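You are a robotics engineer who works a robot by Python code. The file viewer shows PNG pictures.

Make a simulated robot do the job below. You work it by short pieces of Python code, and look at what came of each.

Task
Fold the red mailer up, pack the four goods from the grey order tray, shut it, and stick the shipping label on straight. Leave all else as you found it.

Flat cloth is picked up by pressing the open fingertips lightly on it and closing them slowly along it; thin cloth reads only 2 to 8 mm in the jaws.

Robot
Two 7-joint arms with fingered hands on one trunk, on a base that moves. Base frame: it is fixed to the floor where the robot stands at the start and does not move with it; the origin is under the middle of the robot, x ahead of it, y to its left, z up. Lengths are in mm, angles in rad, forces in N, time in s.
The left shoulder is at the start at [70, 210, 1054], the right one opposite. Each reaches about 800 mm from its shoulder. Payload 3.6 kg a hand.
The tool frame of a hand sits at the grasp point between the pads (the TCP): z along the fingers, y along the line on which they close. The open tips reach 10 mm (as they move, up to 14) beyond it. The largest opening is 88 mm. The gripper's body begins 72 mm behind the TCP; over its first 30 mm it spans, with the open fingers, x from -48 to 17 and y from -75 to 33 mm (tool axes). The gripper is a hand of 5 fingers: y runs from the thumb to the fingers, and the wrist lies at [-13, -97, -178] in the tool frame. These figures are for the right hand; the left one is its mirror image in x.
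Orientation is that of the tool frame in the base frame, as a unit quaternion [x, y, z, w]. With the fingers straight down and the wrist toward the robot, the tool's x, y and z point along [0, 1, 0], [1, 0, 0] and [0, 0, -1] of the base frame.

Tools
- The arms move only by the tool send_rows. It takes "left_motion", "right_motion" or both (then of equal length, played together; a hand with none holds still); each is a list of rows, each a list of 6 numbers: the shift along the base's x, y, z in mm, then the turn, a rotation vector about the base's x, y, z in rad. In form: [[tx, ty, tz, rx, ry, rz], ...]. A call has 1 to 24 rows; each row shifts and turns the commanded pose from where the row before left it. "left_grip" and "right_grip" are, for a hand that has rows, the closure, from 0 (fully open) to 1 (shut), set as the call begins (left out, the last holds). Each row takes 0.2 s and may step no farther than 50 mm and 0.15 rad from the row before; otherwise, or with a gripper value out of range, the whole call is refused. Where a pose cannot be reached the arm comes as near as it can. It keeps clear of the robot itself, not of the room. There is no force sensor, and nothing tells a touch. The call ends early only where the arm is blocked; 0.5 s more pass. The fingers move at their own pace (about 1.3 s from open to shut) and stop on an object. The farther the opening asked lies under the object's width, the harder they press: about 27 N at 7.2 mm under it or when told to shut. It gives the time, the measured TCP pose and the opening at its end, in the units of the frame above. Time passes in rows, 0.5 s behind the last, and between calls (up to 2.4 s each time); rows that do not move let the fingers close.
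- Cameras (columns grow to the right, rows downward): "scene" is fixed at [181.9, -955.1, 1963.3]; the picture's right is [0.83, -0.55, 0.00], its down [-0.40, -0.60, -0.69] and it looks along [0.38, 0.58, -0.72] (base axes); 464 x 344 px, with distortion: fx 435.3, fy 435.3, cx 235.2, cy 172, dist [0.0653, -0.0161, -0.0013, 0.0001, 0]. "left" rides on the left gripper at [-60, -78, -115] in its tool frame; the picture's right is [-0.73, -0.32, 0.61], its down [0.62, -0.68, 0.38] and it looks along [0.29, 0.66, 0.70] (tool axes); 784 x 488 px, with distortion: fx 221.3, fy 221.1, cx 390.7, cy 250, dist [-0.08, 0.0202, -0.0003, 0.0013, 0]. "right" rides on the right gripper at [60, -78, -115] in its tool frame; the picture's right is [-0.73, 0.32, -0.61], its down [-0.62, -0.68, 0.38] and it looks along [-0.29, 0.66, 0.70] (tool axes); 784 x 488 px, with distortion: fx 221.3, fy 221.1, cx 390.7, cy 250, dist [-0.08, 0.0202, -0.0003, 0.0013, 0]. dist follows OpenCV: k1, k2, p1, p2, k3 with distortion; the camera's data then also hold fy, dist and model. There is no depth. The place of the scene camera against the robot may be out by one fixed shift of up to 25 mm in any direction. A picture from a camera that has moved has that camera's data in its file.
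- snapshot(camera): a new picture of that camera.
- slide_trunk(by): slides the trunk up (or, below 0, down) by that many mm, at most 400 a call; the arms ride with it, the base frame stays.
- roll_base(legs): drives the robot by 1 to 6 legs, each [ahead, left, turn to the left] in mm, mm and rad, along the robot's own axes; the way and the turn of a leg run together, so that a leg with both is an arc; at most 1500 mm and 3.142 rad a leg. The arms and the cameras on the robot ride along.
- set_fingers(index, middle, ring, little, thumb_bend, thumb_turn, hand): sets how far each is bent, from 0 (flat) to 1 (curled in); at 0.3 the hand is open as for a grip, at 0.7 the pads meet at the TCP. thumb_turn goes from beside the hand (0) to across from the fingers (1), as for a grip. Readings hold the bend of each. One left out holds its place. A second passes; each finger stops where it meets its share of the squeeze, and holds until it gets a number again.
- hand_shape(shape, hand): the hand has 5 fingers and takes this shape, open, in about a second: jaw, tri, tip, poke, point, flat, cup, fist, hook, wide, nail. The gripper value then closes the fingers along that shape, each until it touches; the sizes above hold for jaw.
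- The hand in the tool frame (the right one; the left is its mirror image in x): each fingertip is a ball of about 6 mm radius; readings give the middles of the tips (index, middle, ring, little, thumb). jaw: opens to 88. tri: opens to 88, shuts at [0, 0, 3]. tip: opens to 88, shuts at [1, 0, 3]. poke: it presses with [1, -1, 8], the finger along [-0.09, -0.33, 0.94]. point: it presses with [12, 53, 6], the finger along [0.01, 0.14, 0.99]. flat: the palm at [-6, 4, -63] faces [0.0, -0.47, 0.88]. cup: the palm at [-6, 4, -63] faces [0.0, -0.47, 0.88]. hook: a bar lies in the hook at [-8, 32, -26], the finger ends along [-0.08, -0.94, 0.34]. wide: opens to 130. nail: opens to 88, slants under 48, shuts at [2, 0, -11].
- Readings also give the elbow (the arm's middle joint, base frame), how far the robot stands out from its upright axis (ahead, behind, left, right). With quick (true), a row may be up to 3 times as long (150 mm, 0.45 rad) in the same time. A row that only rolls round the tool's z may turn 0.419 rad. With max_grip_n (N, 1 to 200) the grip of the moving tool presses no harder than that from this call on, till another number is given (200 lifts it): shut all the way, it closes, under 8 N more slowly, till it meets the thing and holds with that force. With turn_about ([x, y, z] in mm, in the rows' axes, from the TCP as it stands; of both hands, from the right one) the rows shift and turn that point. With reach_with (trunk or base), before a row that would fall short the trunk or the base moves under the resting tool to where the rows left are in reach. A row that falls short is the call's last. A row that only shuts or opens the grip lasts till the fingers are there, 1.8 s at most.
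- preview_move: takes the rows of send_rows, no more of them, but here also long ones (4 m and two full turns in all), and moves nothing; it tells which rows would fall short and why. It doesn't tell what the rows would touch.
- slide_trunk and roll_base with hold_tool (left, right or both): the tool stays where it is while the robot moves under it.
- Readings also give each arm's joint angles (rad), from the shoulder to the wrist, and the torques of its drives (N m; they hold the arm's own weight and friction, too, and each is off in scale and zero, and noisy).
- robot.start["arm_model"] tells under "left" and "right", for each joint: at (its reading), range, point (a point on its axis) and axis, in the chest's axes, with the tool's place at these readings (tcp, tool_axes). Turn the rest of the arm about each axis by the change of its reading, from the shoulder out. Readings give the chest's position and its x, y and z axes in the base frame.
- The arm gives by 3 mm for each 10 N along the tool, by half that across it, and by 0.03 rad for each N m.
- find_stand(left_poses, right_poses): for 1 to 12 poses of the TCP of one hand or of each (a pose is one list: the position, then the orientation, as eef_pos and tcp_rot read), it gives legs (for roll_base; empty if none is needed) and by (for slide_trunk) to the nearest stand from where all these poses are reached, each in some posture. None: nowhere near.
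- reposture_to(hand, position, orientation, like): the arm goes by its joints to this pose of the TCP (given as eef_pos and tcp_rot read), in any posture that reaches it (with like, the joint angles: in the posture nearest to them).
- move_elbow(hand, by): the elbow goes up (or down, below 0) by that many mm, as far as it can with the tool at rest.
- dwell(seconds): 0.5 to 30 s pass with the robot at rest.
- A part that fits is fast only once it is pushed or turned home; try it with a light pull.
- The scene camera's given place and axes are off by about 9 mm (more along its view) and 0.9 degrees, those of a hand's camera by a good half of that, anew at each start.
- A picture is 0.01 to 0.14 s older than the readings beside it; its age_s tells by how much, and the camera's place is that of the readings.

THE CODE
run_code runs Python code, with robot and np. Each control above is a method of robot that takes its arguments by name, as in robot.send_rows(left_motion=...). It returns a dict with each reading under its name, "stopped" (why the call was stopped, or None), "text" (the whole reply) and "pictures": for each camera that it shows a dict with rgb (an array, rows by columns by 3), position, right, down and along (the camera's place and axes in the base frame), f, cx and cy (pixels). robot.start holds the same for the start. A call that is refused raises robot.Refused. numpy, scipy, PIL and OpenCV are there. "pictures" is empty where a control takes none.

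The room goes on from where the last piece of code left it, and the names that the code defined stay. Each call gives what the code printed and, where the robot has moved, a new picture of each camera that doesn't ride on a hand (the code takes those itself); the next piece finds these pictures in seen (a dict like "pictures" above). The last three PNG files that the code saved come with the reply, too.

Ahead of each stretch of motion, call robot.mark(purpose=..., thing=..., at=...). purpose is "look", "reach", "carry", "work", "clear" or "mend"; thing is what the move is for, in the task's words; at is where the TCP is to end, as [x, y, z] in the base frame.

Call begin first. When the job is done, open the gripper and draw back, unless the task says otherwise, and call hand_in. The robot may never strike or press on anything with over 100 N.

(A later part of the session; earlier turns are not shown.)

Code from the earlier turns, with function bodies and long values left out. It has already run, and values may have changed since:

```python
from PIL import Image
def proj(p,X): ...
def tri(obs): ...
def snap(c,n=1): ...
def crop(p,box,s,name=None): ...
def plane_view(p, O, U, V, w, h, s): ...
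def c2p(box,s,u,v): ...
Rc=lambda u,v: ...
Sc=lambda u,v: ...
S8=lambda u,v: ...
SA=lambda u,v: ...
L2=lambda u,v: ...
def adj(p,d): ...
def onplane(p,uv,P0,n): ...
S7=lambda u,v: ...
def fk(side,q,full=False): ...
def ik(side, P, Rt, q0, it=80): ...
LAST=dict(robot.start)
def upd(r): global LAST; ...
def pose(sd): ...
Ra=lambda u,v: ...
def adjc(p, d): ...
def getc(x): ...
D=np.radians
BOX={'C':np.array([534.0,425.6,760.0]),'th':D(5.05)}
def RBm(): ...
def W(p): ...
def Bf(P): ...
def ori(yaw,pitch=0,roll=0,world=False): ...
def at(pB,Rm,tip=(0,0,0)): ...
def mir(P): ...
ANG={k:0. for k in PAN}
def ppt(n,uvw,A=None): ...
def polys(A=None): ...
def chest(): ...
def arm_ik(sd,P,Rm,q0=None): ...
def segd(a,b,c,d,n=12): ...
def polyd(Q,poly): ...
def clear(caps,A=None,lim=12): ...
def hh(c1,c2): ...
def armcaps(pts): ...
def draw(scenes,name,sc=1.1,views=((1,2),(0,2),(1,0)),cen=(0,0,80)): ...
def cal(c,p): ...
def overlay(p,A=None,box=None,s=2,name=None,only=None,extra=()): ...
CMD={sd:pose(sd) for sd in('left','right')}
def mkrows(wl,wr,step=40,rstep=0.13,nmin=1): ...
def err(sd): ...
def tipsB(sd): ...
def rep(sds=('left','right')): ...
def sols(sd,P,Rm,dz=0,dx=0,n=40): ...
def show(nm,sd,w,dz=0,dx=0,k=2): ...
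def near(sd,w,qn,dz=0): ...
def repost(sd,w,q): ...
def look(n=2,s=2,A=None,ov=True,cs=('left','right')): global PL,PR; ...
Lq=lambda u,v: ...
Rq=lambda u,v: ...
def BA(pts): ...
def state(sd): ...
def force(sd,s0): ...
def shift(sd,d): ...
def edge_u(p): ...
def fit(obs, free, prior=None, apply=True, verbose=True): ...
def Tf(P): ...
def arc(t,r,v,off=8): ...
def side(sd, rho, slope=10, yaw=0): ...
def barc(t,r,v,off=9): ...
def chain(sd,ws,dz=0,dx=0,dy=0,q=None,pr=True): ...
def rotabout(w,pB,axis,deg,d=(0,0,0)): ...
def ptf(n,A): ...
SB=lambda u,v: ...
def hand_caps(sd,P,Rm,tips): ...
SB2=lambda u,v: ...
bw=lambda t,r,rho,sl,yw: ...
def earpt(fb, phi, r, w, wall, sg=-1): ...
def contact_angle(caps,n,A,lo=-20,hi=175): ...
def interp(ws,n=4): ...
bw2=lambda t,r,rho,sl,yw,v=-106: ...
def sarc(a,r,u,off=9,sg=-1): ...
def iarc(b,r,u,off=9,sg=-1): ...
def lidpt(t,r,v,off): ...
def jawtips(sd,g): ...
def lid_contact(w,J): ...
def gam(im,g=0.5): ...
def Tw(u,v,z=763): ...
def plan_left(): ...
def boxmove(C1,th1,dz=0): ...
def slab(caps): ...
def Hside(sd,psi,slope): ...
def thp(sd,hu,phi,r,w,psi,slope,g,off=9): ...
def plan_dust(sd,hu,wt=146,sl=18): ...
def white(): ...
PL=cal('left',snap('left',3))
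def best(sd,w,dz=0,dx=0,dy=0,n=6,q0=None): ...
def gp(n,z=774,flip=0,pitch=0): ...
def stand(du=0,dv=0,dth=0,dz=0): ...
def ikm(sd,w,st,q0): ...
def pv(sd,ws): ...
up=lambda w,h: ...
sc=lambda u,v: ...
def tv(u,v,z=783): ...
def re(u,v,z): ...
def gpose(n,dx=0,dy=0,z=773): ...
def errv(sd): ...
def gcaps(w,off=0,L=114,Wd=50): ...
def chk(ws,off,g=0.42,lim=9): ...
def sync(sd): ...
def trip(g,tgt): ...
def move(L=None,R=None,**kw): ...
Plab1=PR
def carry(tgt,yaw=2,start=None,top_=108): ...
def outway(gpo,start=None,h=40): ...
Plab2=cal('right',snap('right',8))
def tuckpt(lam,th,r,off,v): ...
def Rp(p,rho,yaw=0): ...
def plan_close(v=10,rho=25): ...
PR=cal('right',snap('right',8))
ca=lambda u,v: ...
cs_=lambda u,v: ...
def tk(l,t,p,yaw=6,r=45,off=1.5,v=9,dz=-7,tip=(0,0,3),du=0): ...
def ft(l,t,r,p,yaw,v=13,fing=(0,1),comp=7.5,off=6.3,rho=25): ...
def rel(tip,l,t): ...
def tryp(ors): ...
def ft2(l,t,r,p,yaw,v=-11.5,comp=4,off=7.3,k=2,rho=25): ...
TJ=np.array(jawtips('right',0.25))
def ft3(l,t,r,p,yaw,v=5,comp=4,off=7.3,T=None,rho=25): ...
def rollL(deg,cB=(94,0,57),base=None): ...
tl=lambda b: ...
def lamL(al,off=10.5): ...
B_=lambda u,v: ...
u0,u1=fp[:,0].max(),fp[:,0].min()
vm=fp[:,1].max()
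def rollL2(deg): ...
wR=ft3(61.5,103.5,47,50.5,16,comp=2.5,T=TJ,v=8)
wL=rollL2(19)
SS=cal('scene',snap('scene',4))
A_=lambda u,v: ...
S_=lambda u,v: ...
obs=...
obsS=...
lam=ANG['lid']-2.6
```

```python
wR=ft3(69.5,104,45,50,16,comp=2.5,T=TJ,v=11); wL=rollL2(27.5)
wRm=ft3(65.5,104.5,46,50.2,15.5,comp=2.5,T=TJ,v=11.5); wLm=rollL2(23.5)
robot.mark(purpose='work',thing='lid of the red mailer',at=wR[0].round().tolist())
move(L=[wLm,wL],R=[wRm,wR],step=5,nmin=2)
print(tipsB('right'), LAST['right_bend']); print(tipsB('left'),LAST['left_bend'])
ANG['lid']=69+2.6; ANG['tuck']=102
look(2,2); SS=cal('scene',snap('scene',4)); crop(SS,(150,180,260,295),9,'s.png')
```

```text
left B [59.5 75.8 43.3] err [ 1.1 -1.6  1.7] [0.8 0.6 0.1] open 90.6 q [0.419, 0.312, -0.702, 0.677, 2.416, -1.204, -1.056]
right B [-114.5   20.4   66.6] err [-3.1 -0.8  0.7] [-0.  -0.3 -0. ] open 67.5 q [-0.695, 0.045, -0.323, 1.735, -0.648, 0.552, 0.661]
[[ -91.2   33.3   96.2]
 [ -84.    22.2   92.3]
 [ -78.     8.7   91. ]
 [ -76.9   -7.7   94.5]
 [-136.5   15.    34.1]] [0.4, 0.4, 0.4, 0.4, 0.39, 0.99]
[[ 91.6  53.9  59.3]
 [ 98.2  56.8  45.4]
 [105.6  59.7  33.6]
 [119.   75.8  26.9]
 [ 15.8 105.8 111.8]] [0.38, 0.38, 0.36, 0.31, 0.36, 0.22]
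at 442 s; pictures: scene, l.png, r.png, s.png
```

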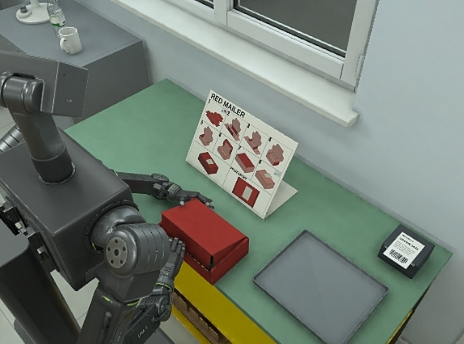

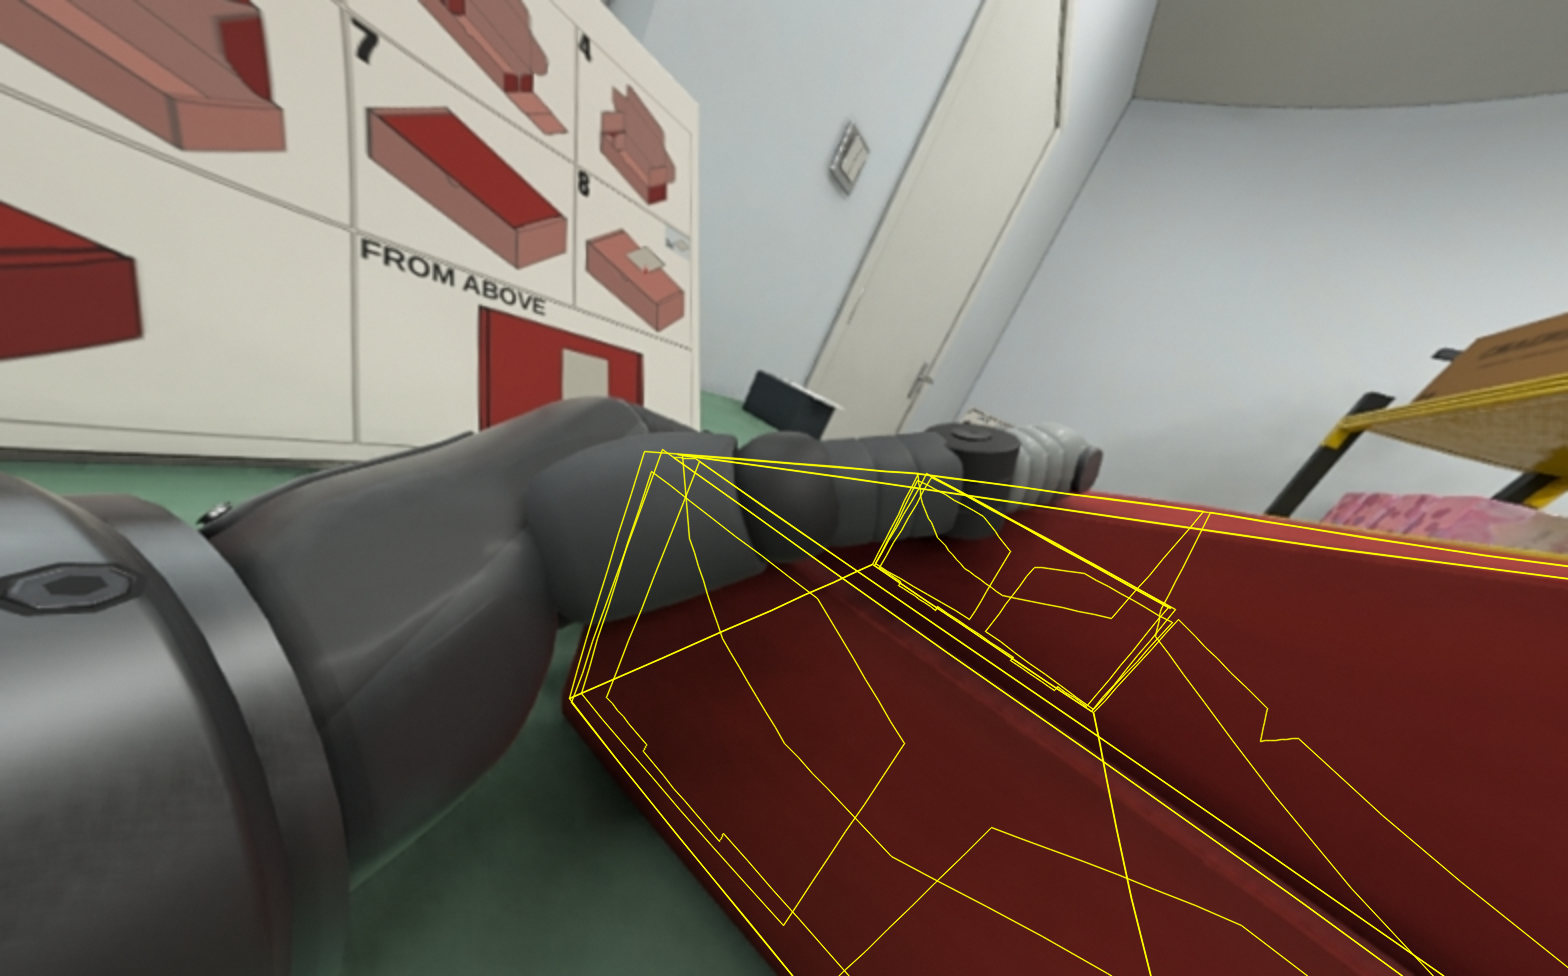

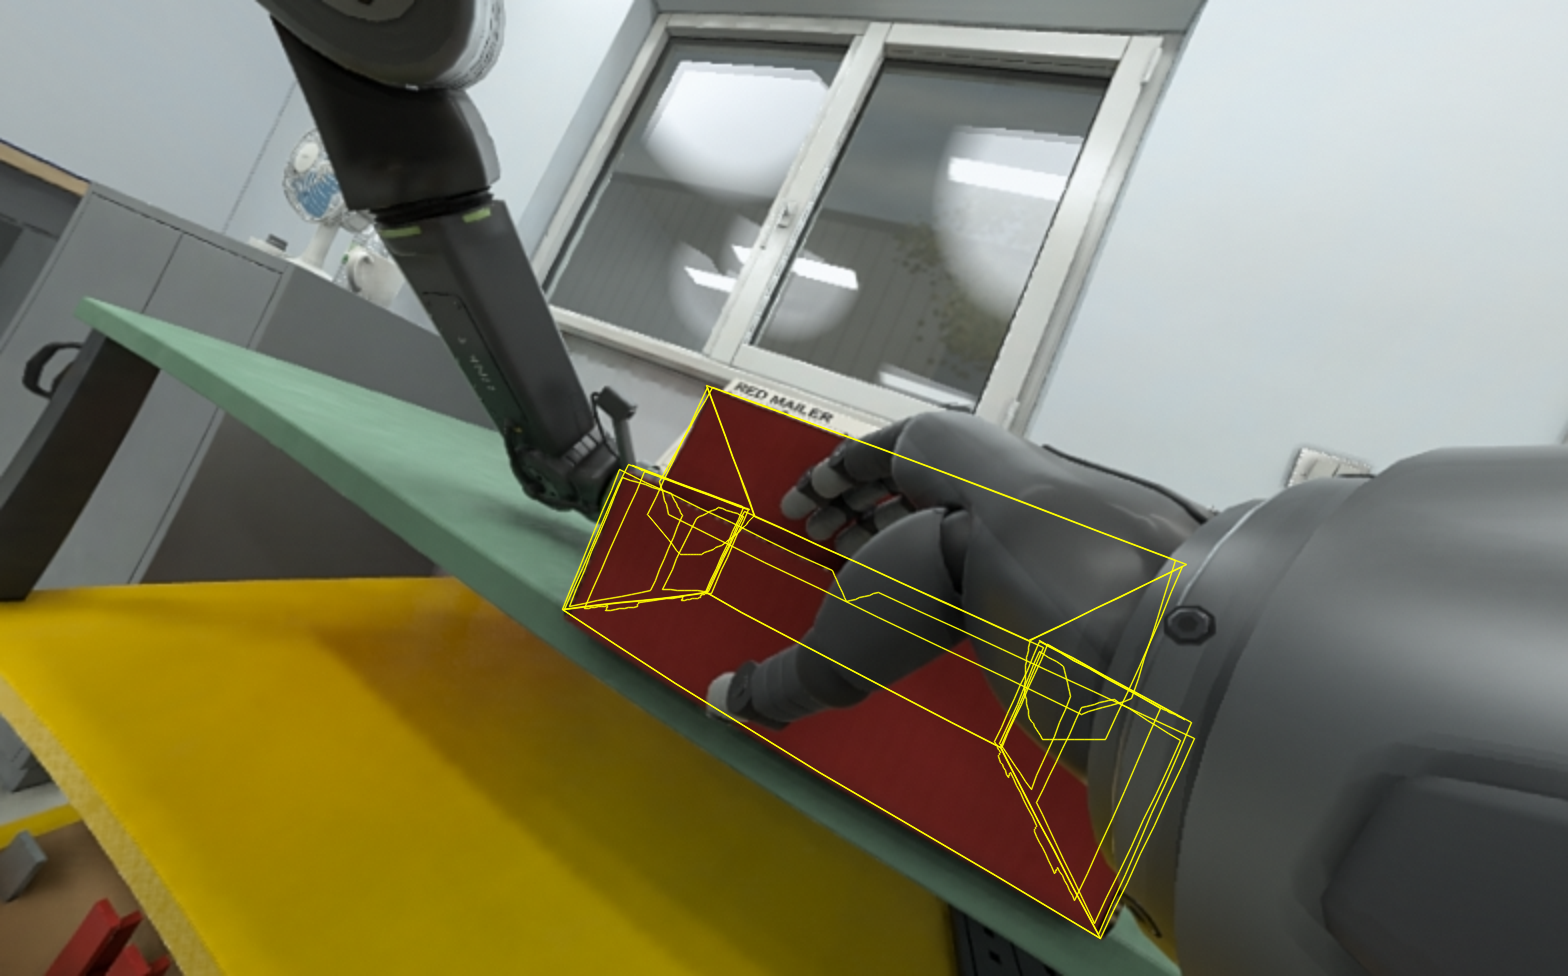

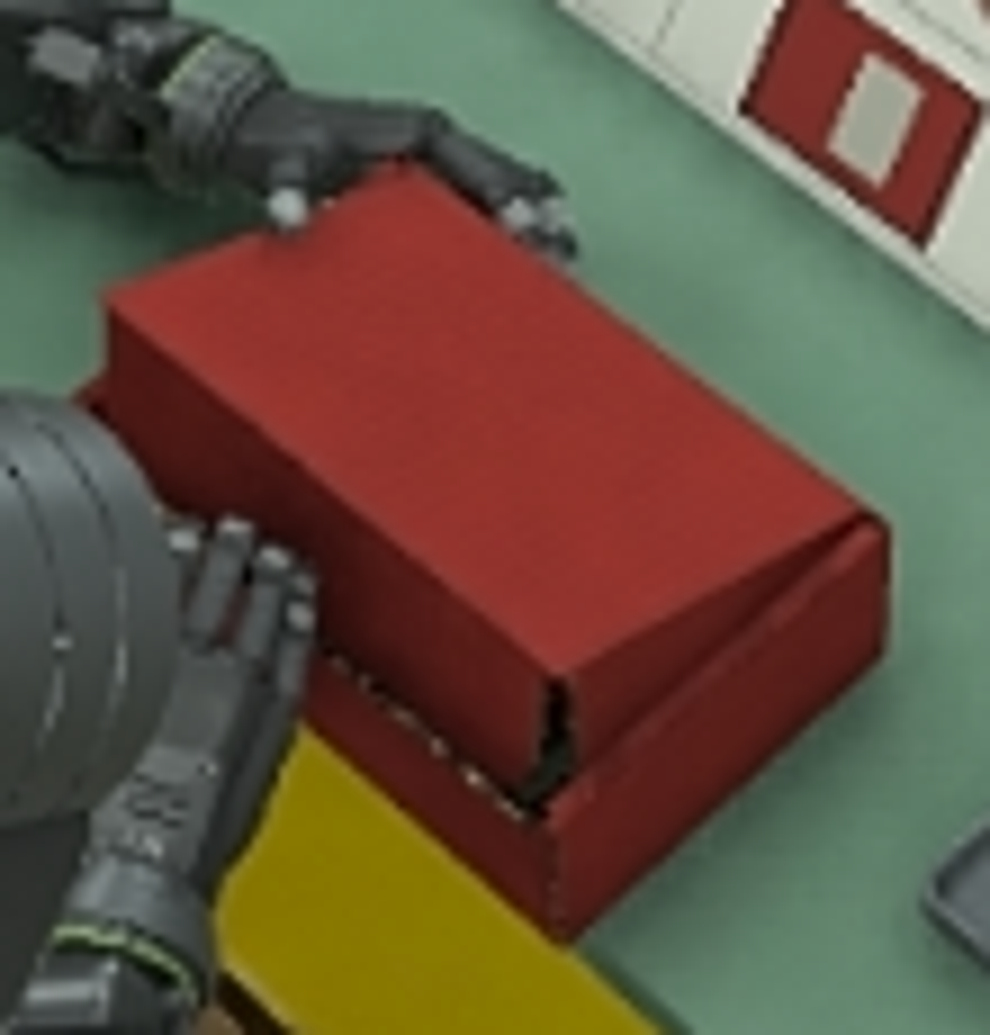

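```python
S_=lambda u,v:c2p((150,180,260,295),9,u,v)
obsS=[(SS,S_(105,300),'lid',(321,114)),(SS,S_(555,678),'lid',(321,-114)),(SS,S_(548,820),'front',(u1,-vm)),(SS,S_(868,512),'lid',(160,-114))]
obs=[(PR,L2(714,388),'tuck',(321,110)),(PR,L2(563,616),'front',(u0+3,vm))]
fit(obs+obsS,['lid','x','y','th'],apply=True)
print(tipsB('right'),Bf(CMD['right'][0]))
def lidpt(l,s,off,v): return np.array([87-s*np.sin(D(l))+off*np.cos(D(l)),v,76.4+s*np.cos(D(l))+off*np.sin(D(l))])
Rr=CMD['right'][1]
w1=(CMD['right'][0]+np.array([0,0,-4.]),Rr)
wo=[at((-97,14,108),Rr,TJ[2]),at((-90,10,143),Rr,TJ[2]),at((-60,4,146),Rr,TJ[2]),at(lidpt(74,140,10,0),Rr,TJ[2])]
wp=[at(lidpt(80,140,6,0),Rr,TJ[2]),at(lidpt(86,140,5,0),Rr,TJ[2]),at(lidpt(90,140,2,0),Rr,TJ[2])]
for w,l in zip(wo+wp,(74,74,74,74,80,86,90)): print([Bf(w[0]+w[1]@q).round().tolist() for q in TJ],clear(hand_caps('right',*w,TJ),dict(ANG,lid=l+2.6,tuck=96),lim=8))
print(pv('right',[w1]+wo+wp)[:100]); print(pv('left',[rollL2(32)])[:100])
```

```text
{'lid': 72.0, 'x': 537.8, 'y': -180.6, 'th': 12.9} res [0.8 0.8 0.9 0.7 2.  1.3]
[[ -91.8   36.5   96.2]
 [ -84.9   25.3   92.3]
 [ -79.1   11.6   91. ]
 [ -78.3   -4.8   94.5]
 [-137.4   19.1   34.1]] [-112.285   24.749   65.881]
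[[-111.0, 37.0, 114.0], [-103.0, 27.0, 110.0], [-97.0, 14.0, 108.0], [-99.0, -5.0, 112.0], [-157.0, 20.0, 53.0]] {}
[[-104.0, 33.0, 149.0], [-96.0, 23.0, 145.0], [-90.0, 10.0, 143.0], [-92.0, -9.0, 147.0], [-150.0, 16.0, 88.0]] {}
[[-74.0, 27.0, 152.0], [-66.0, 17.0, 148.0], [-60.0, 4.0, 146.0], [-62.0, -15.0, 150.0], [-120.0, 10.0, 91.0]] {}
[[-59.0, 23.0, 130.0], [-51.0, 13.0, 127.0], [-45.0, -0.0, 125.0], [-46.0, -19.0, 129.0], [-105.0, 6.0, 70.0]] {('t0', 'lid'): 5, ('t1', 'lid'): 4, ('t2', 'lid'): 4, ('t3', 'lid'): 7, ('t0', 'tuck'): 7}
[[-64.0, 23.0, 112.0], [-56.0, 13.0, 109.0], [-50.0, 0.0, 107.0], [-52.0, -19.0, 111.0], [-110.0, 6.0, 52.0]] {('t0', 'lid'): 3, ('t1', 'lid'): 1, ('t2', 'lid'): 0, ('t3', 'lid'): 4, ('t0', 'tuck'): 5}
[[-67.0, 23.0, 97.0], [-58.0, 13.0, 93.0], [-52.0, -0.0, 91.0], [-54.0, -19.0, 95.0], [-113.0, 6.0, 37.0]] {('t0', 'lid'): 4, ('t1', 'lid'): 0, ('t2', 'lid'): -1, ('t3', 'lid'): 3, ('t0', 'tuck'): 5}
[[-67.0, 23.0, 84.0], [-59.0, 13.0, 80.0], [-53.0, -0.0, 78.0], [-55.0, -19.0, 83.0], [-113.0, 6.0, 24.0]] {('t0', 'lid'): 2, ('t1', 'lid'): -2, ('t2', 'lid'): -4, ('t3', 'lid'): 0, ('t0', 'tuck'): 4}
every row is in reach
right fingertips at the last pose, as now bent (base frame): [[466.0, -174.0, 
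every row is in reach
left fingertips at the last pose, as now bent (base frame): [[614.0, -107.0, 8
at 442 s; pictures: scene
```

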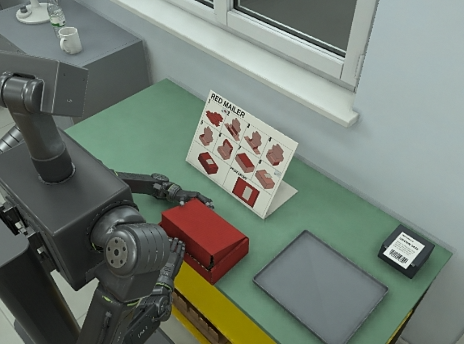

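```python
robot.mark(purpose='work',thing='lid of the red mailer',at=w1[0].round().tolist())
move(L=[rollL2(32)],R=[w1],step=5,nmin=3,quiet=True)
robot.mark(purpose='reach',thing='top of the lid of the red mailer',at=wo[-1][0].round().tolist())
move(R=wo,step=18); rep(['left'])
print(tipsB('right'), LAST['right_bend']); print(tipsB('left'),LAST['left_bend'])
ANG['lid']=74+2.6; ANG['tuck']=93
look(2,2,cs=('right',)); SS=cal('scene',snap('scene',4)); crop(SS,(150,180,260,295),9,'s.png')
```

```text
right B [-84.3  10.9 101.1] err [-1.9  0.  -0.7] [-0.1 -0.3  0. ] open 67.5 q [-0.642, 0.164, -0.38, 1.887, -0.592, 0.375, 0.726]
left B [59.3 76.2 41.2] err [-0.6 -1.4  2.3] [0.9 0.7 0.2] open 91.1 q [0.429, 0.288, -0.679, 0.62, 2.414, -1.243, -1.157]
[[ -60.7   23.5  130.7]
 [ -53.8   12.3  126.8]
 [ -47.3   -0.3  126.1]
 [ -47.2  -17.8  129. ]
 [-106.3    5.9   68.6]] [0.4, 0.4, 0.4, 0.4, 0.39, 0.99]
[[ 89.7  53.8  59.7]
 [ 97.4  56.5  46.3]
 [105.7  59.3  35.1]
 [119.9  75.1  29.4]
 [ 10.5 107.2 106.1]] [0.38, 0.38, 0.36, 0.31, 0.36, 0.22]
at 445 s; pictures: scene, r.png, s.png
```

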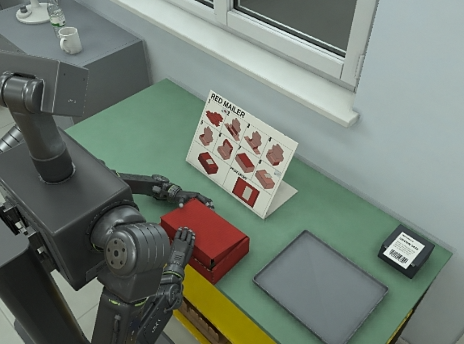

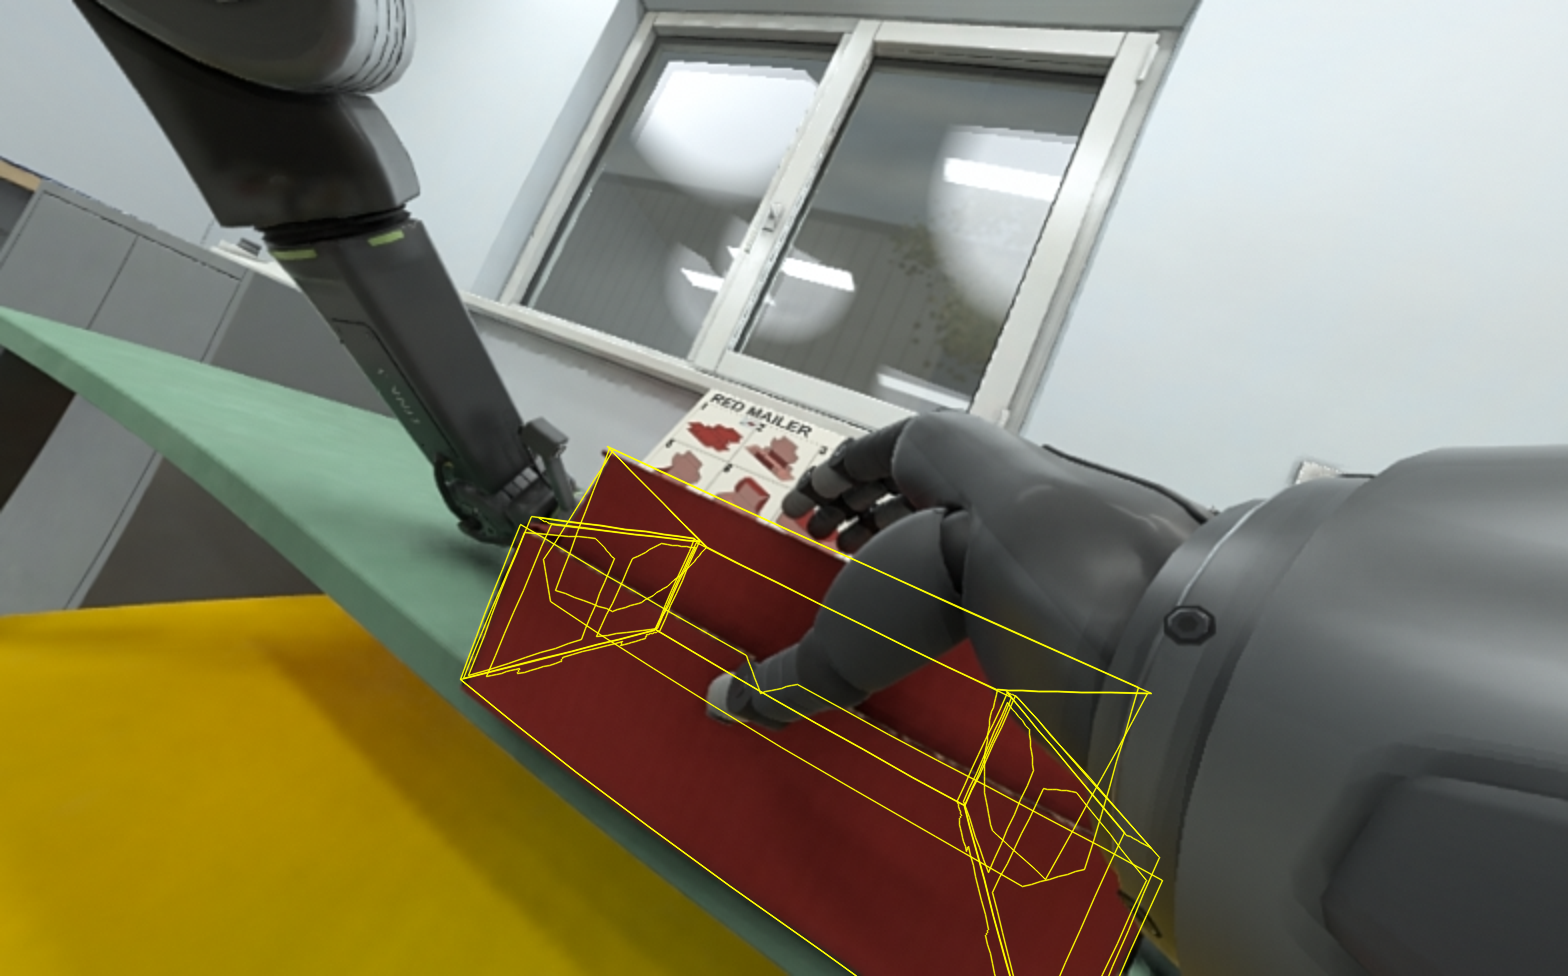

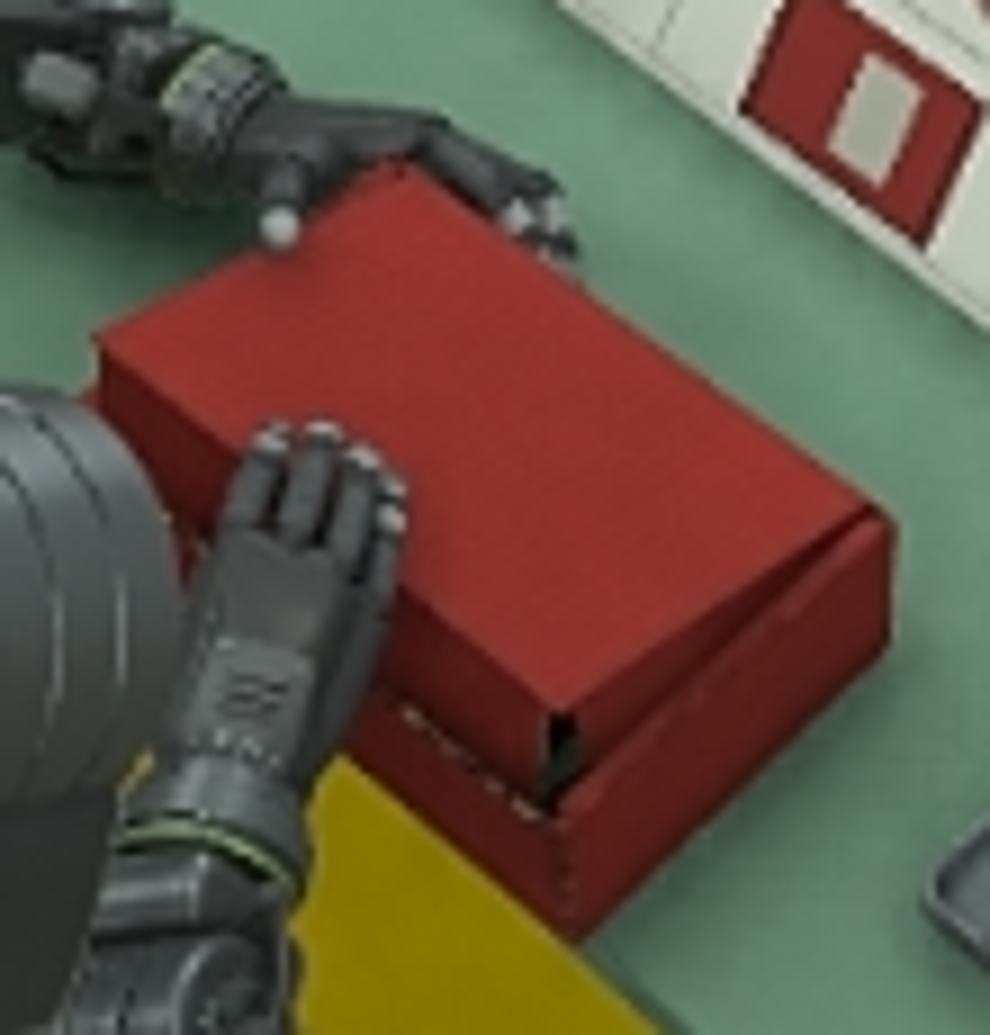

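```python
s_free=state('right')
robot.mark(purpose='work',thing='lid of the red mailer',at=wp[-1][0].round().tolist())
move(L=[rollL2(28),rollL2(22),rollL2(16)],R=wp,step=7)
print(force('right',s_free)); print(tipsB('right'), LAST['right_bend']); print(tipsB('left'),LAST['left_bend'])
ANG['lid']=90+2.6; ANG['tuck']=90
look(2,2); SS=cal('scene',snap('scene',4)); crop(SS,(150,180,260,295),9,'s.png')
```

```text
left B [54.5 77.  49.9] err [-1.8 -0.9  0.9] [ 0.3  0.4 -0. ] open 76.4 q [0.391, 0.36, -0.728, 0.789, 2.386, -1.136, -0.81]
right B [-91.4  10.5  57.5] err [-0.8 -0.4  1.9] [-0.2 -0.5  0.2] open 67.5 q [-0.614, 0.101, -0.335, 1.691, -0.564, 0.532, 0.651]
(array([1.9, 1.6, 1. ]), array([ -9. ,  -0.5, -45. ]))
[[ -68.    23.2   87.2]
 [ -61.    12.    83.3]
 [ -54.4   -0.6   82.6]
 [ -54.3  -18.    85.6]
 [-113.3    5.4   24.9]] [0.4, 0.4, 0.4, 0.4, 0.39, 0.99]
[[ 88.7  54.4  59.3]
 [ 92.4  57.3  44.4]
 [ 97.4  60.1  31.3]
 [107.9  76.3  19.4]
 [ 23.2  97.4 105.7]] [0.38, 0.38, 0.36, 0.32, 0.44, 0.54]
at 447 s; pictures: scene, l.png, r.png, s.png
```

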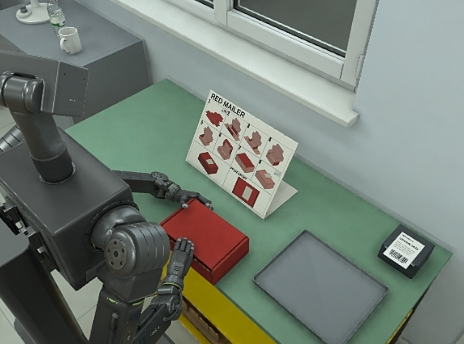

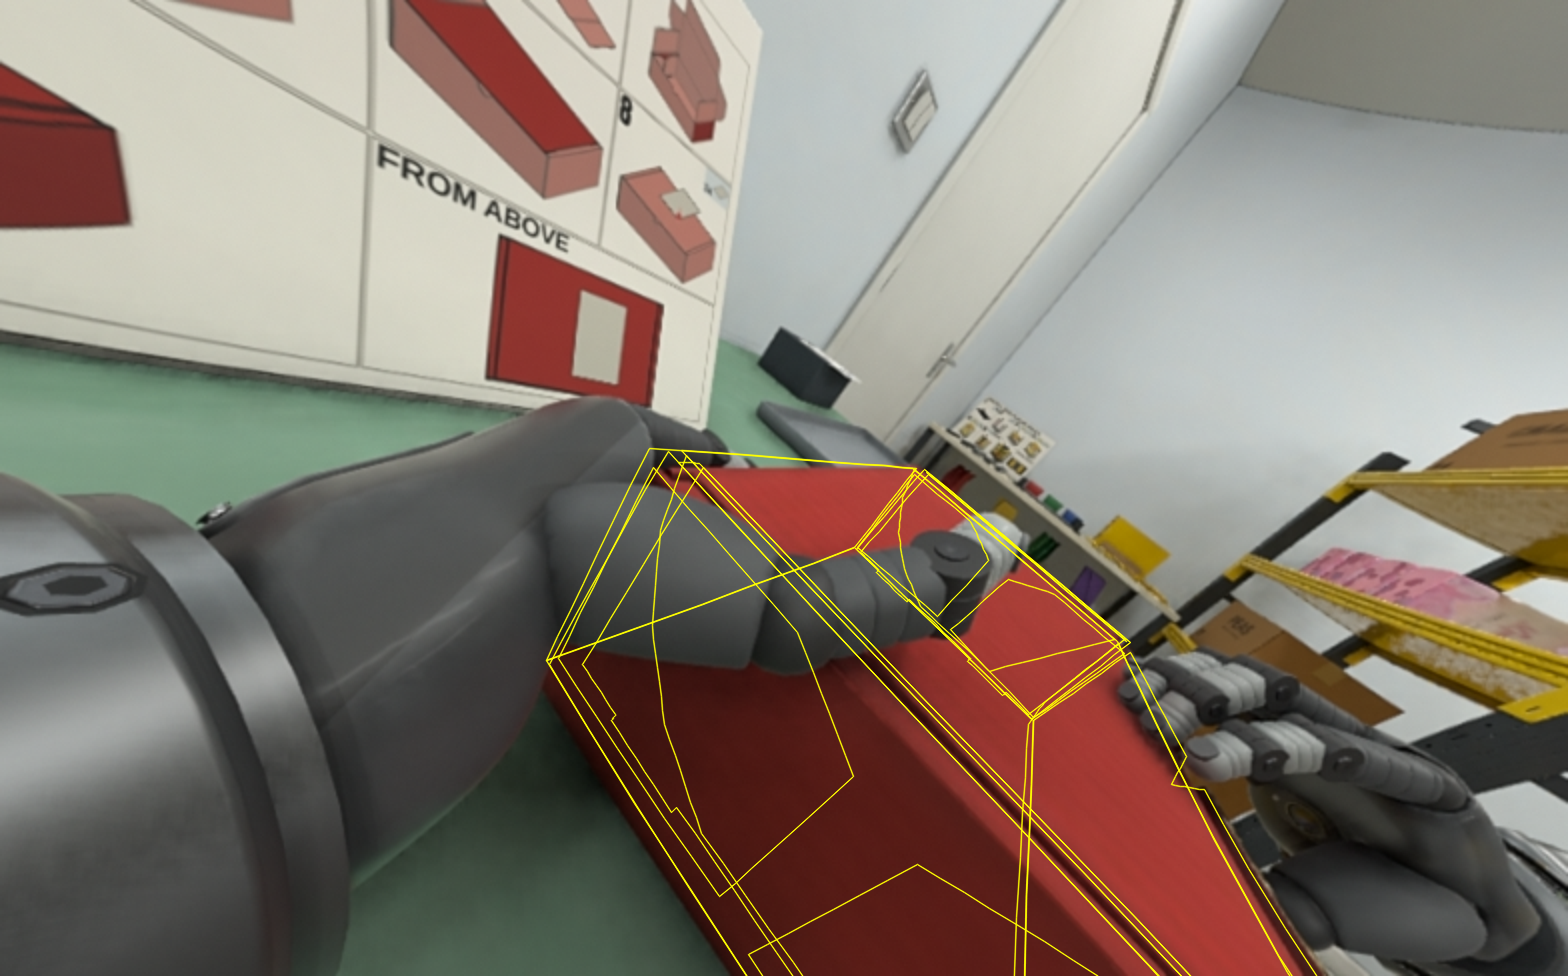

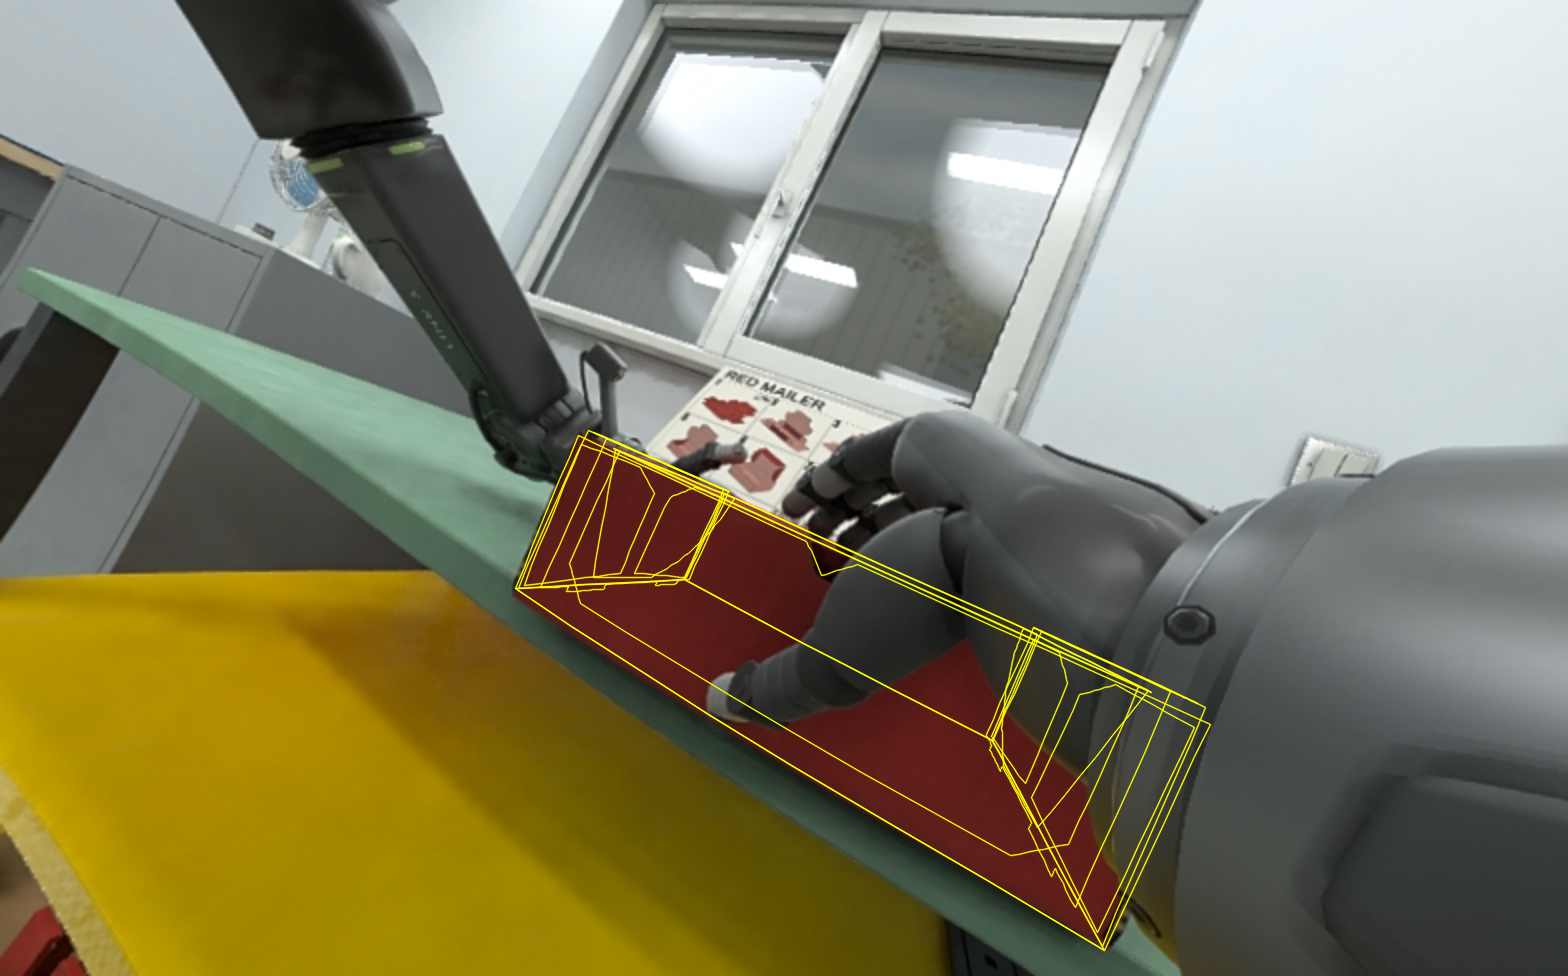

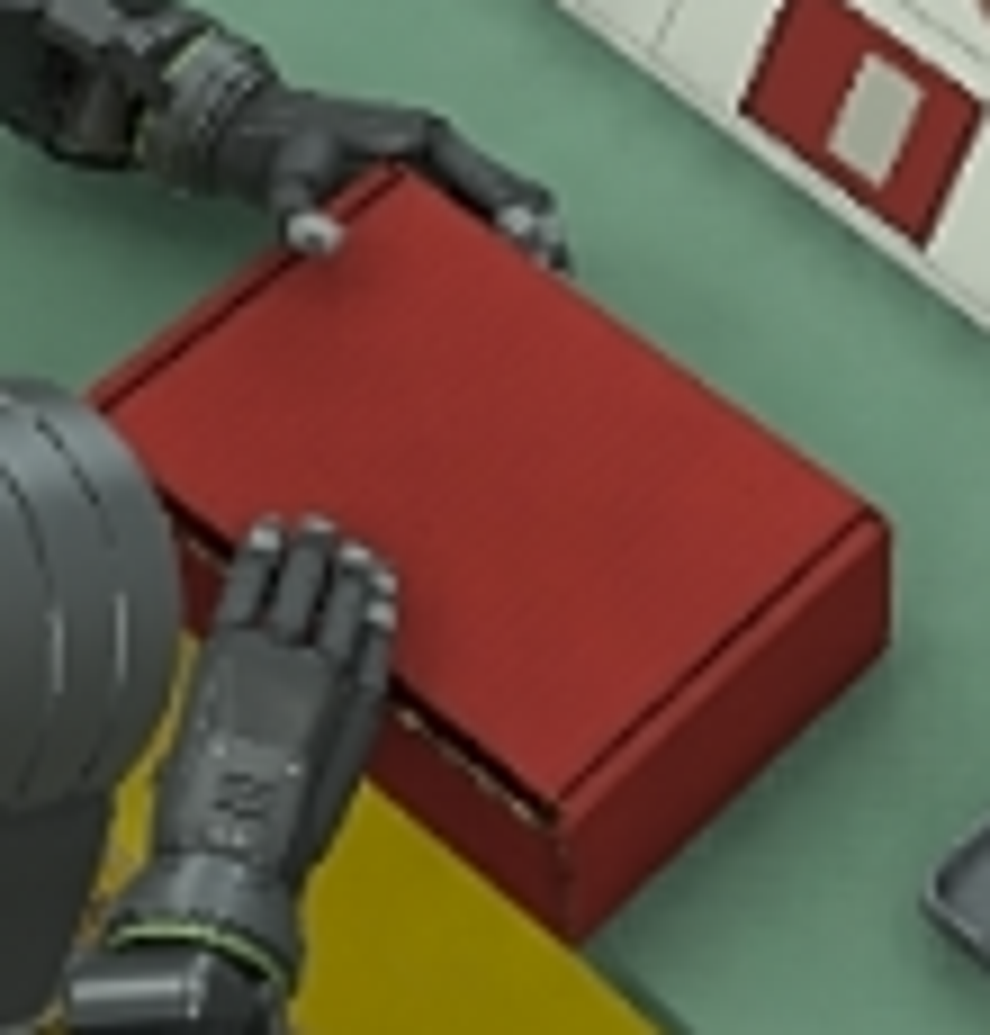

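```python
SS=cal('scene',snap('scene',8)); crop(SS,(368,215,448,290),12,'s.png')
X=np.array([1060,-560,850.])
for nm,p in(('a',Plab2),('b',Plab1)):
    c=proj(p,X)[0]; print(c,p['position'],np.linalg.norm(p['position']-X))
crop(Plab2,(240,30,380,150),8,'a.png'); crop(PL,(370,150,440,215),12,'b.png')
```

```text
[177.893 -74.923] [ 861.03  -465.309  933.55 ] 235.66130368162314
[381.087   8.853] [ 695.044 -344.98   928.547] 430.80887924003844
at 447 s; pictures: s.png, a.png, b.png
```

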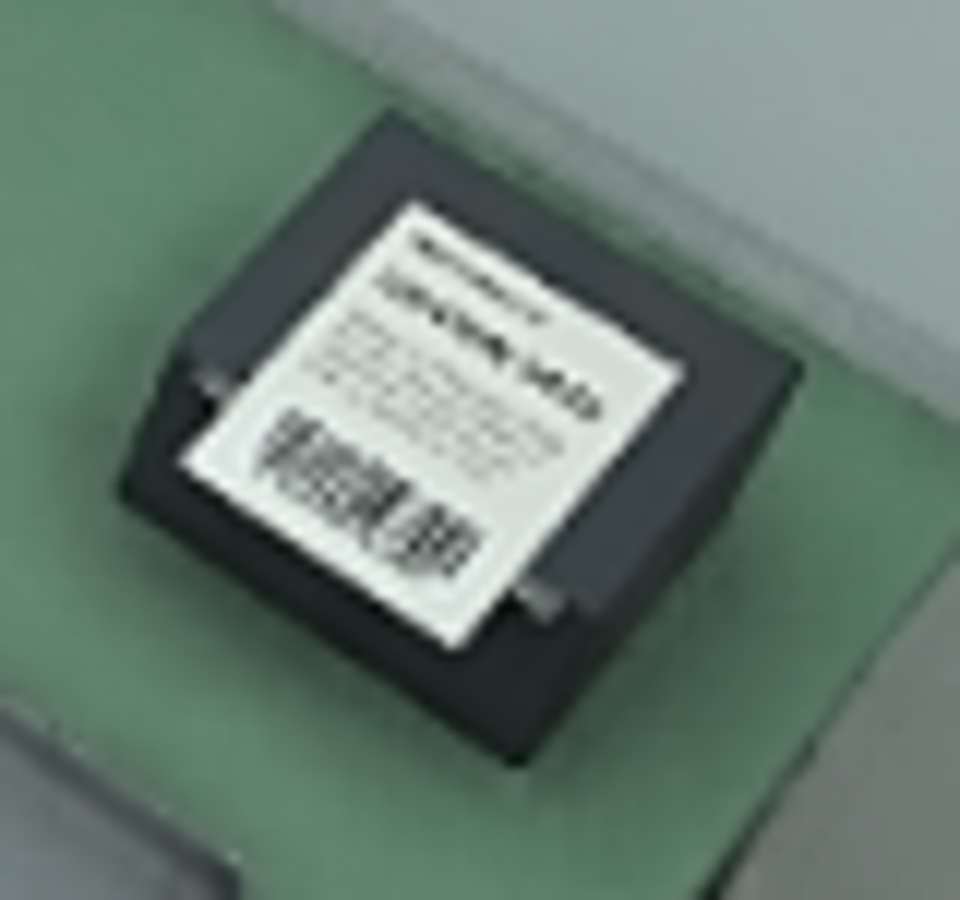

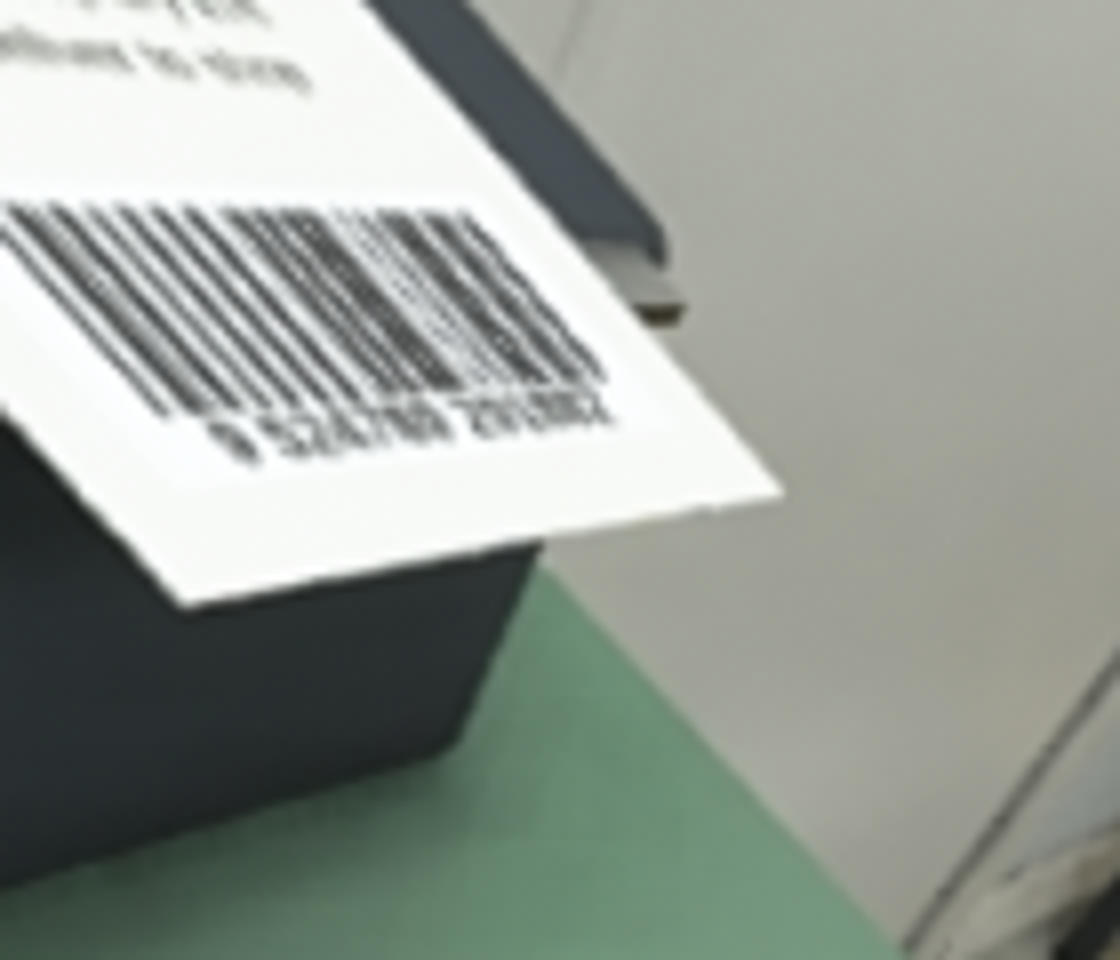

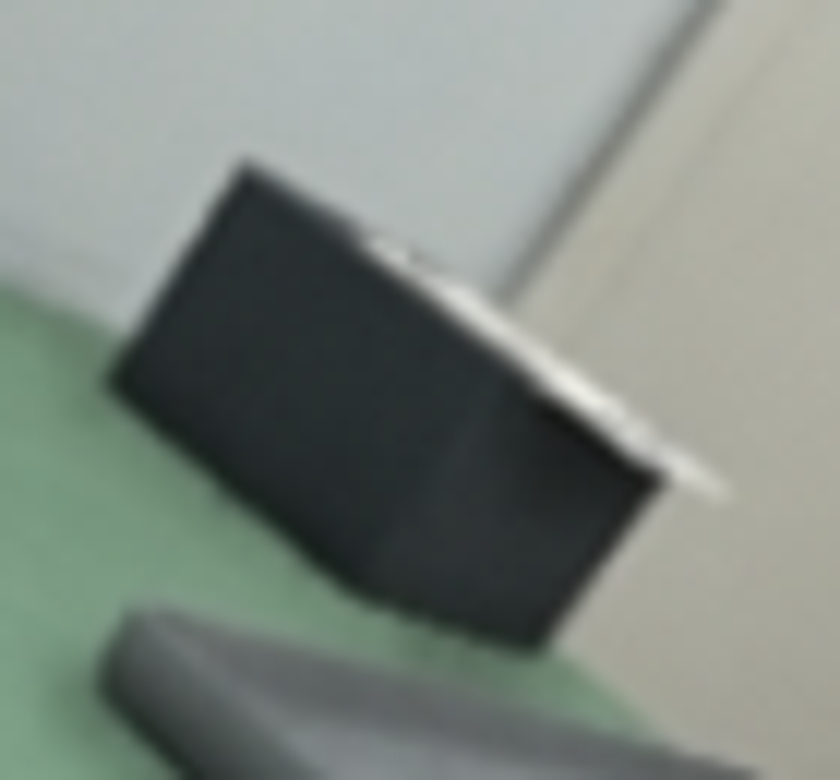

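```python
S_=lambda u,v:c2p((368,215,448,290),12,u,v); A_=lambda u,v:c2p((240,30,380,150),8,u,v); Lq=lambda u,v:c2p((370,150,440,215),12,u,v)
def T3(o):
    r=tri(o); X=r[0] if isinstance(r,tuple) else r
    return X,[np.linalg.norm(proj(p,X)[0]-np.array(uv)).round(1) for p,uv in o]
for nm,o in dict(FL=[(SS,S_(178,462)),(Plab2,A_(185,608))],FR=[(SS,S_(455,655)),(Plab2,A_(785,492)),(Plab1,L2(843,161)),(PL,Lq(730,498))],FR2=[(Plab2,A_(785,492)),(Plab1,L2(843,161))],
    dTFR=[(SS,S_(592,615)),(Plab2,A_(660,225)),(PL,Lq(665,480))],dBFR=[(SS,S_(520,772)),(Plab2,A_(450,752)),(PL,Lq(540,655))],dTBL=[(SS,S_(392,105)),(PL,Lq(245,160))],dBFL=[(SS,S_(115,492)),(PL,Lq(358,595))]).items():
    X,e=T3(o); print(nm,X.round(1),np.round(Tf(X),1),e)
Image.fromarray(np.hstack([np.array(crop(Plab1,(280,0,480,160),4)),np.array(crop(Plab2,(170,0,370,160),4))])).save('a.png')
```

```text
FL [ 964.7 -550.6  831.7] [[  413.2 -1310.4]] [np.float64(0.6), np.float64(4.0)]
FR [ 981.7 -624.8  832.8] [[  414.2 -1386.5]] [np.float64(1.8), np.float64(1.6), np.float64(1.6), np.float64(1.1)]
FR2 [ 985.3 -626.9  831.2] [[  417.3 -1389.4]] [np.float64(1.5), np.float64(0.8)]
dTFR [1018.  -637.3  829.6] [[  447.1 -1406.4]] [np.float64(0.7), np.float64(6.4), np.float64(0.8)]
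dBFR [1016.7 -638.2  761. ] [[  445.7 -1407. ]] [np.float64(1.0), np.float64(2.9), np.float64(0.7)]
dTBL [1094.5 -502.2  834.7] [[  550.3 -1290.4]] [np.float64(0.4), np.float64(0.4)]
dBFL [ 990.3 -524.6  763.1] [[  443.6 -1290.4]] [np.float64(0.4), np.float64(0.4)]
at 447 s; pictures: a.png
```

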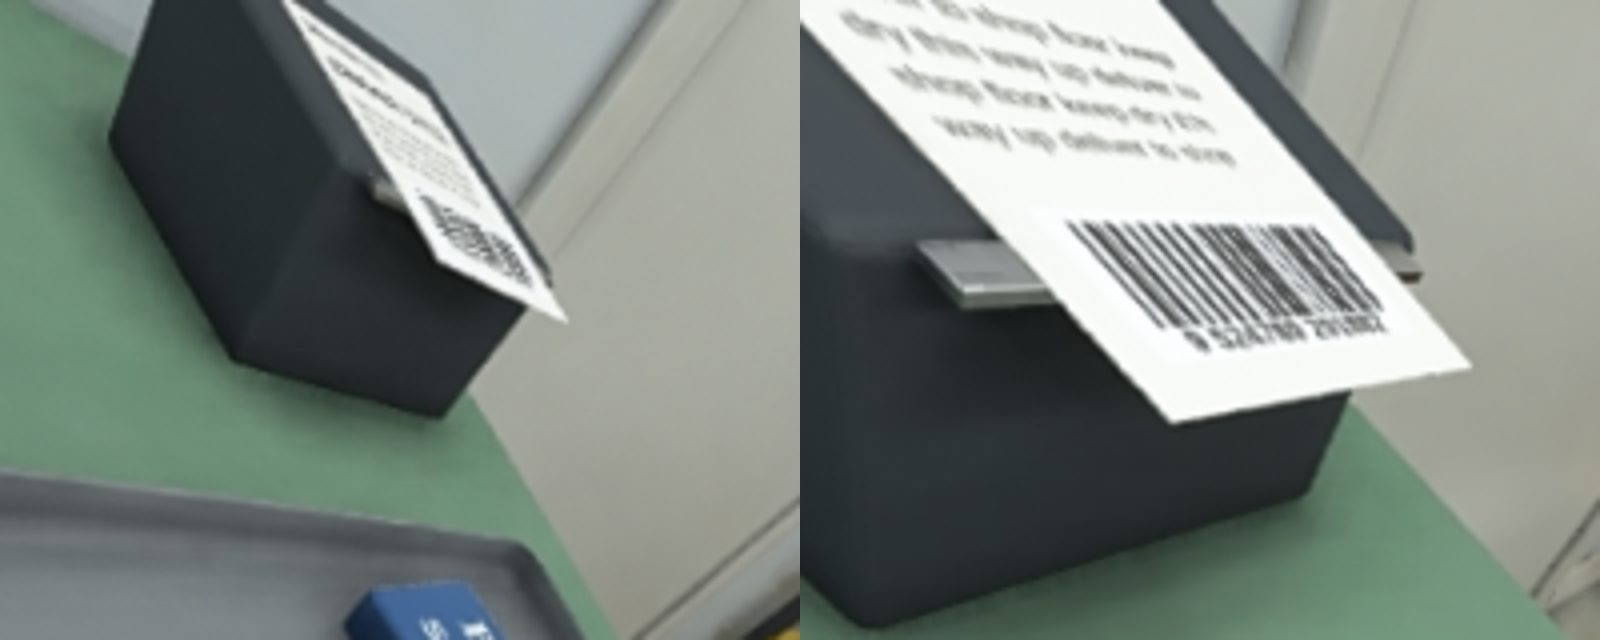

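```python
m=robot.start['arm_model']['right']; print(np.round(m['range'],2).tolist()); print(np.round(m['point']).tolist())
print({k:v for k,v in LAST.items() if 'stands' in k or 'chest' in k or 'base' in k or 'elbow' in k}); print(Tf(BOX['C']))
```

```text
[[-1.15, 2.97], [-0.4, 2.57], [-2.57, 2.57], [0.03, 2.51], [-2.86, 2.86], [-1.41, 1.41], [-3.0, 3.0]]
[[69.0, -143.0, 0.0], [69.0, -211.0, 0.0], [67.0, -298.0, 29.0], [92.0, -500.0, 103.0], [176.0, -452.0, 113.0], [315.0, -311.0, 109.0], [348.0, -311.0, 65.0]]
{'left_elbow': [288.6, 84.7, 1009.8], 'right_elbow': [127.9, -501.4, 1007.3], 'stands out': [513.0, 267.0, 372.0, 291.0], 'chest position': [159.3, -250.9, 1274.8], 'chest axes': [[0.9749, 0.2225, -0.0012], [-0.2225, 0.9749, -0.0005], [0.001, 0.0008, 1.0]]}
[[  73.4 -859.1]]
at 447 s; pictures: none, as the robot has not moved
```

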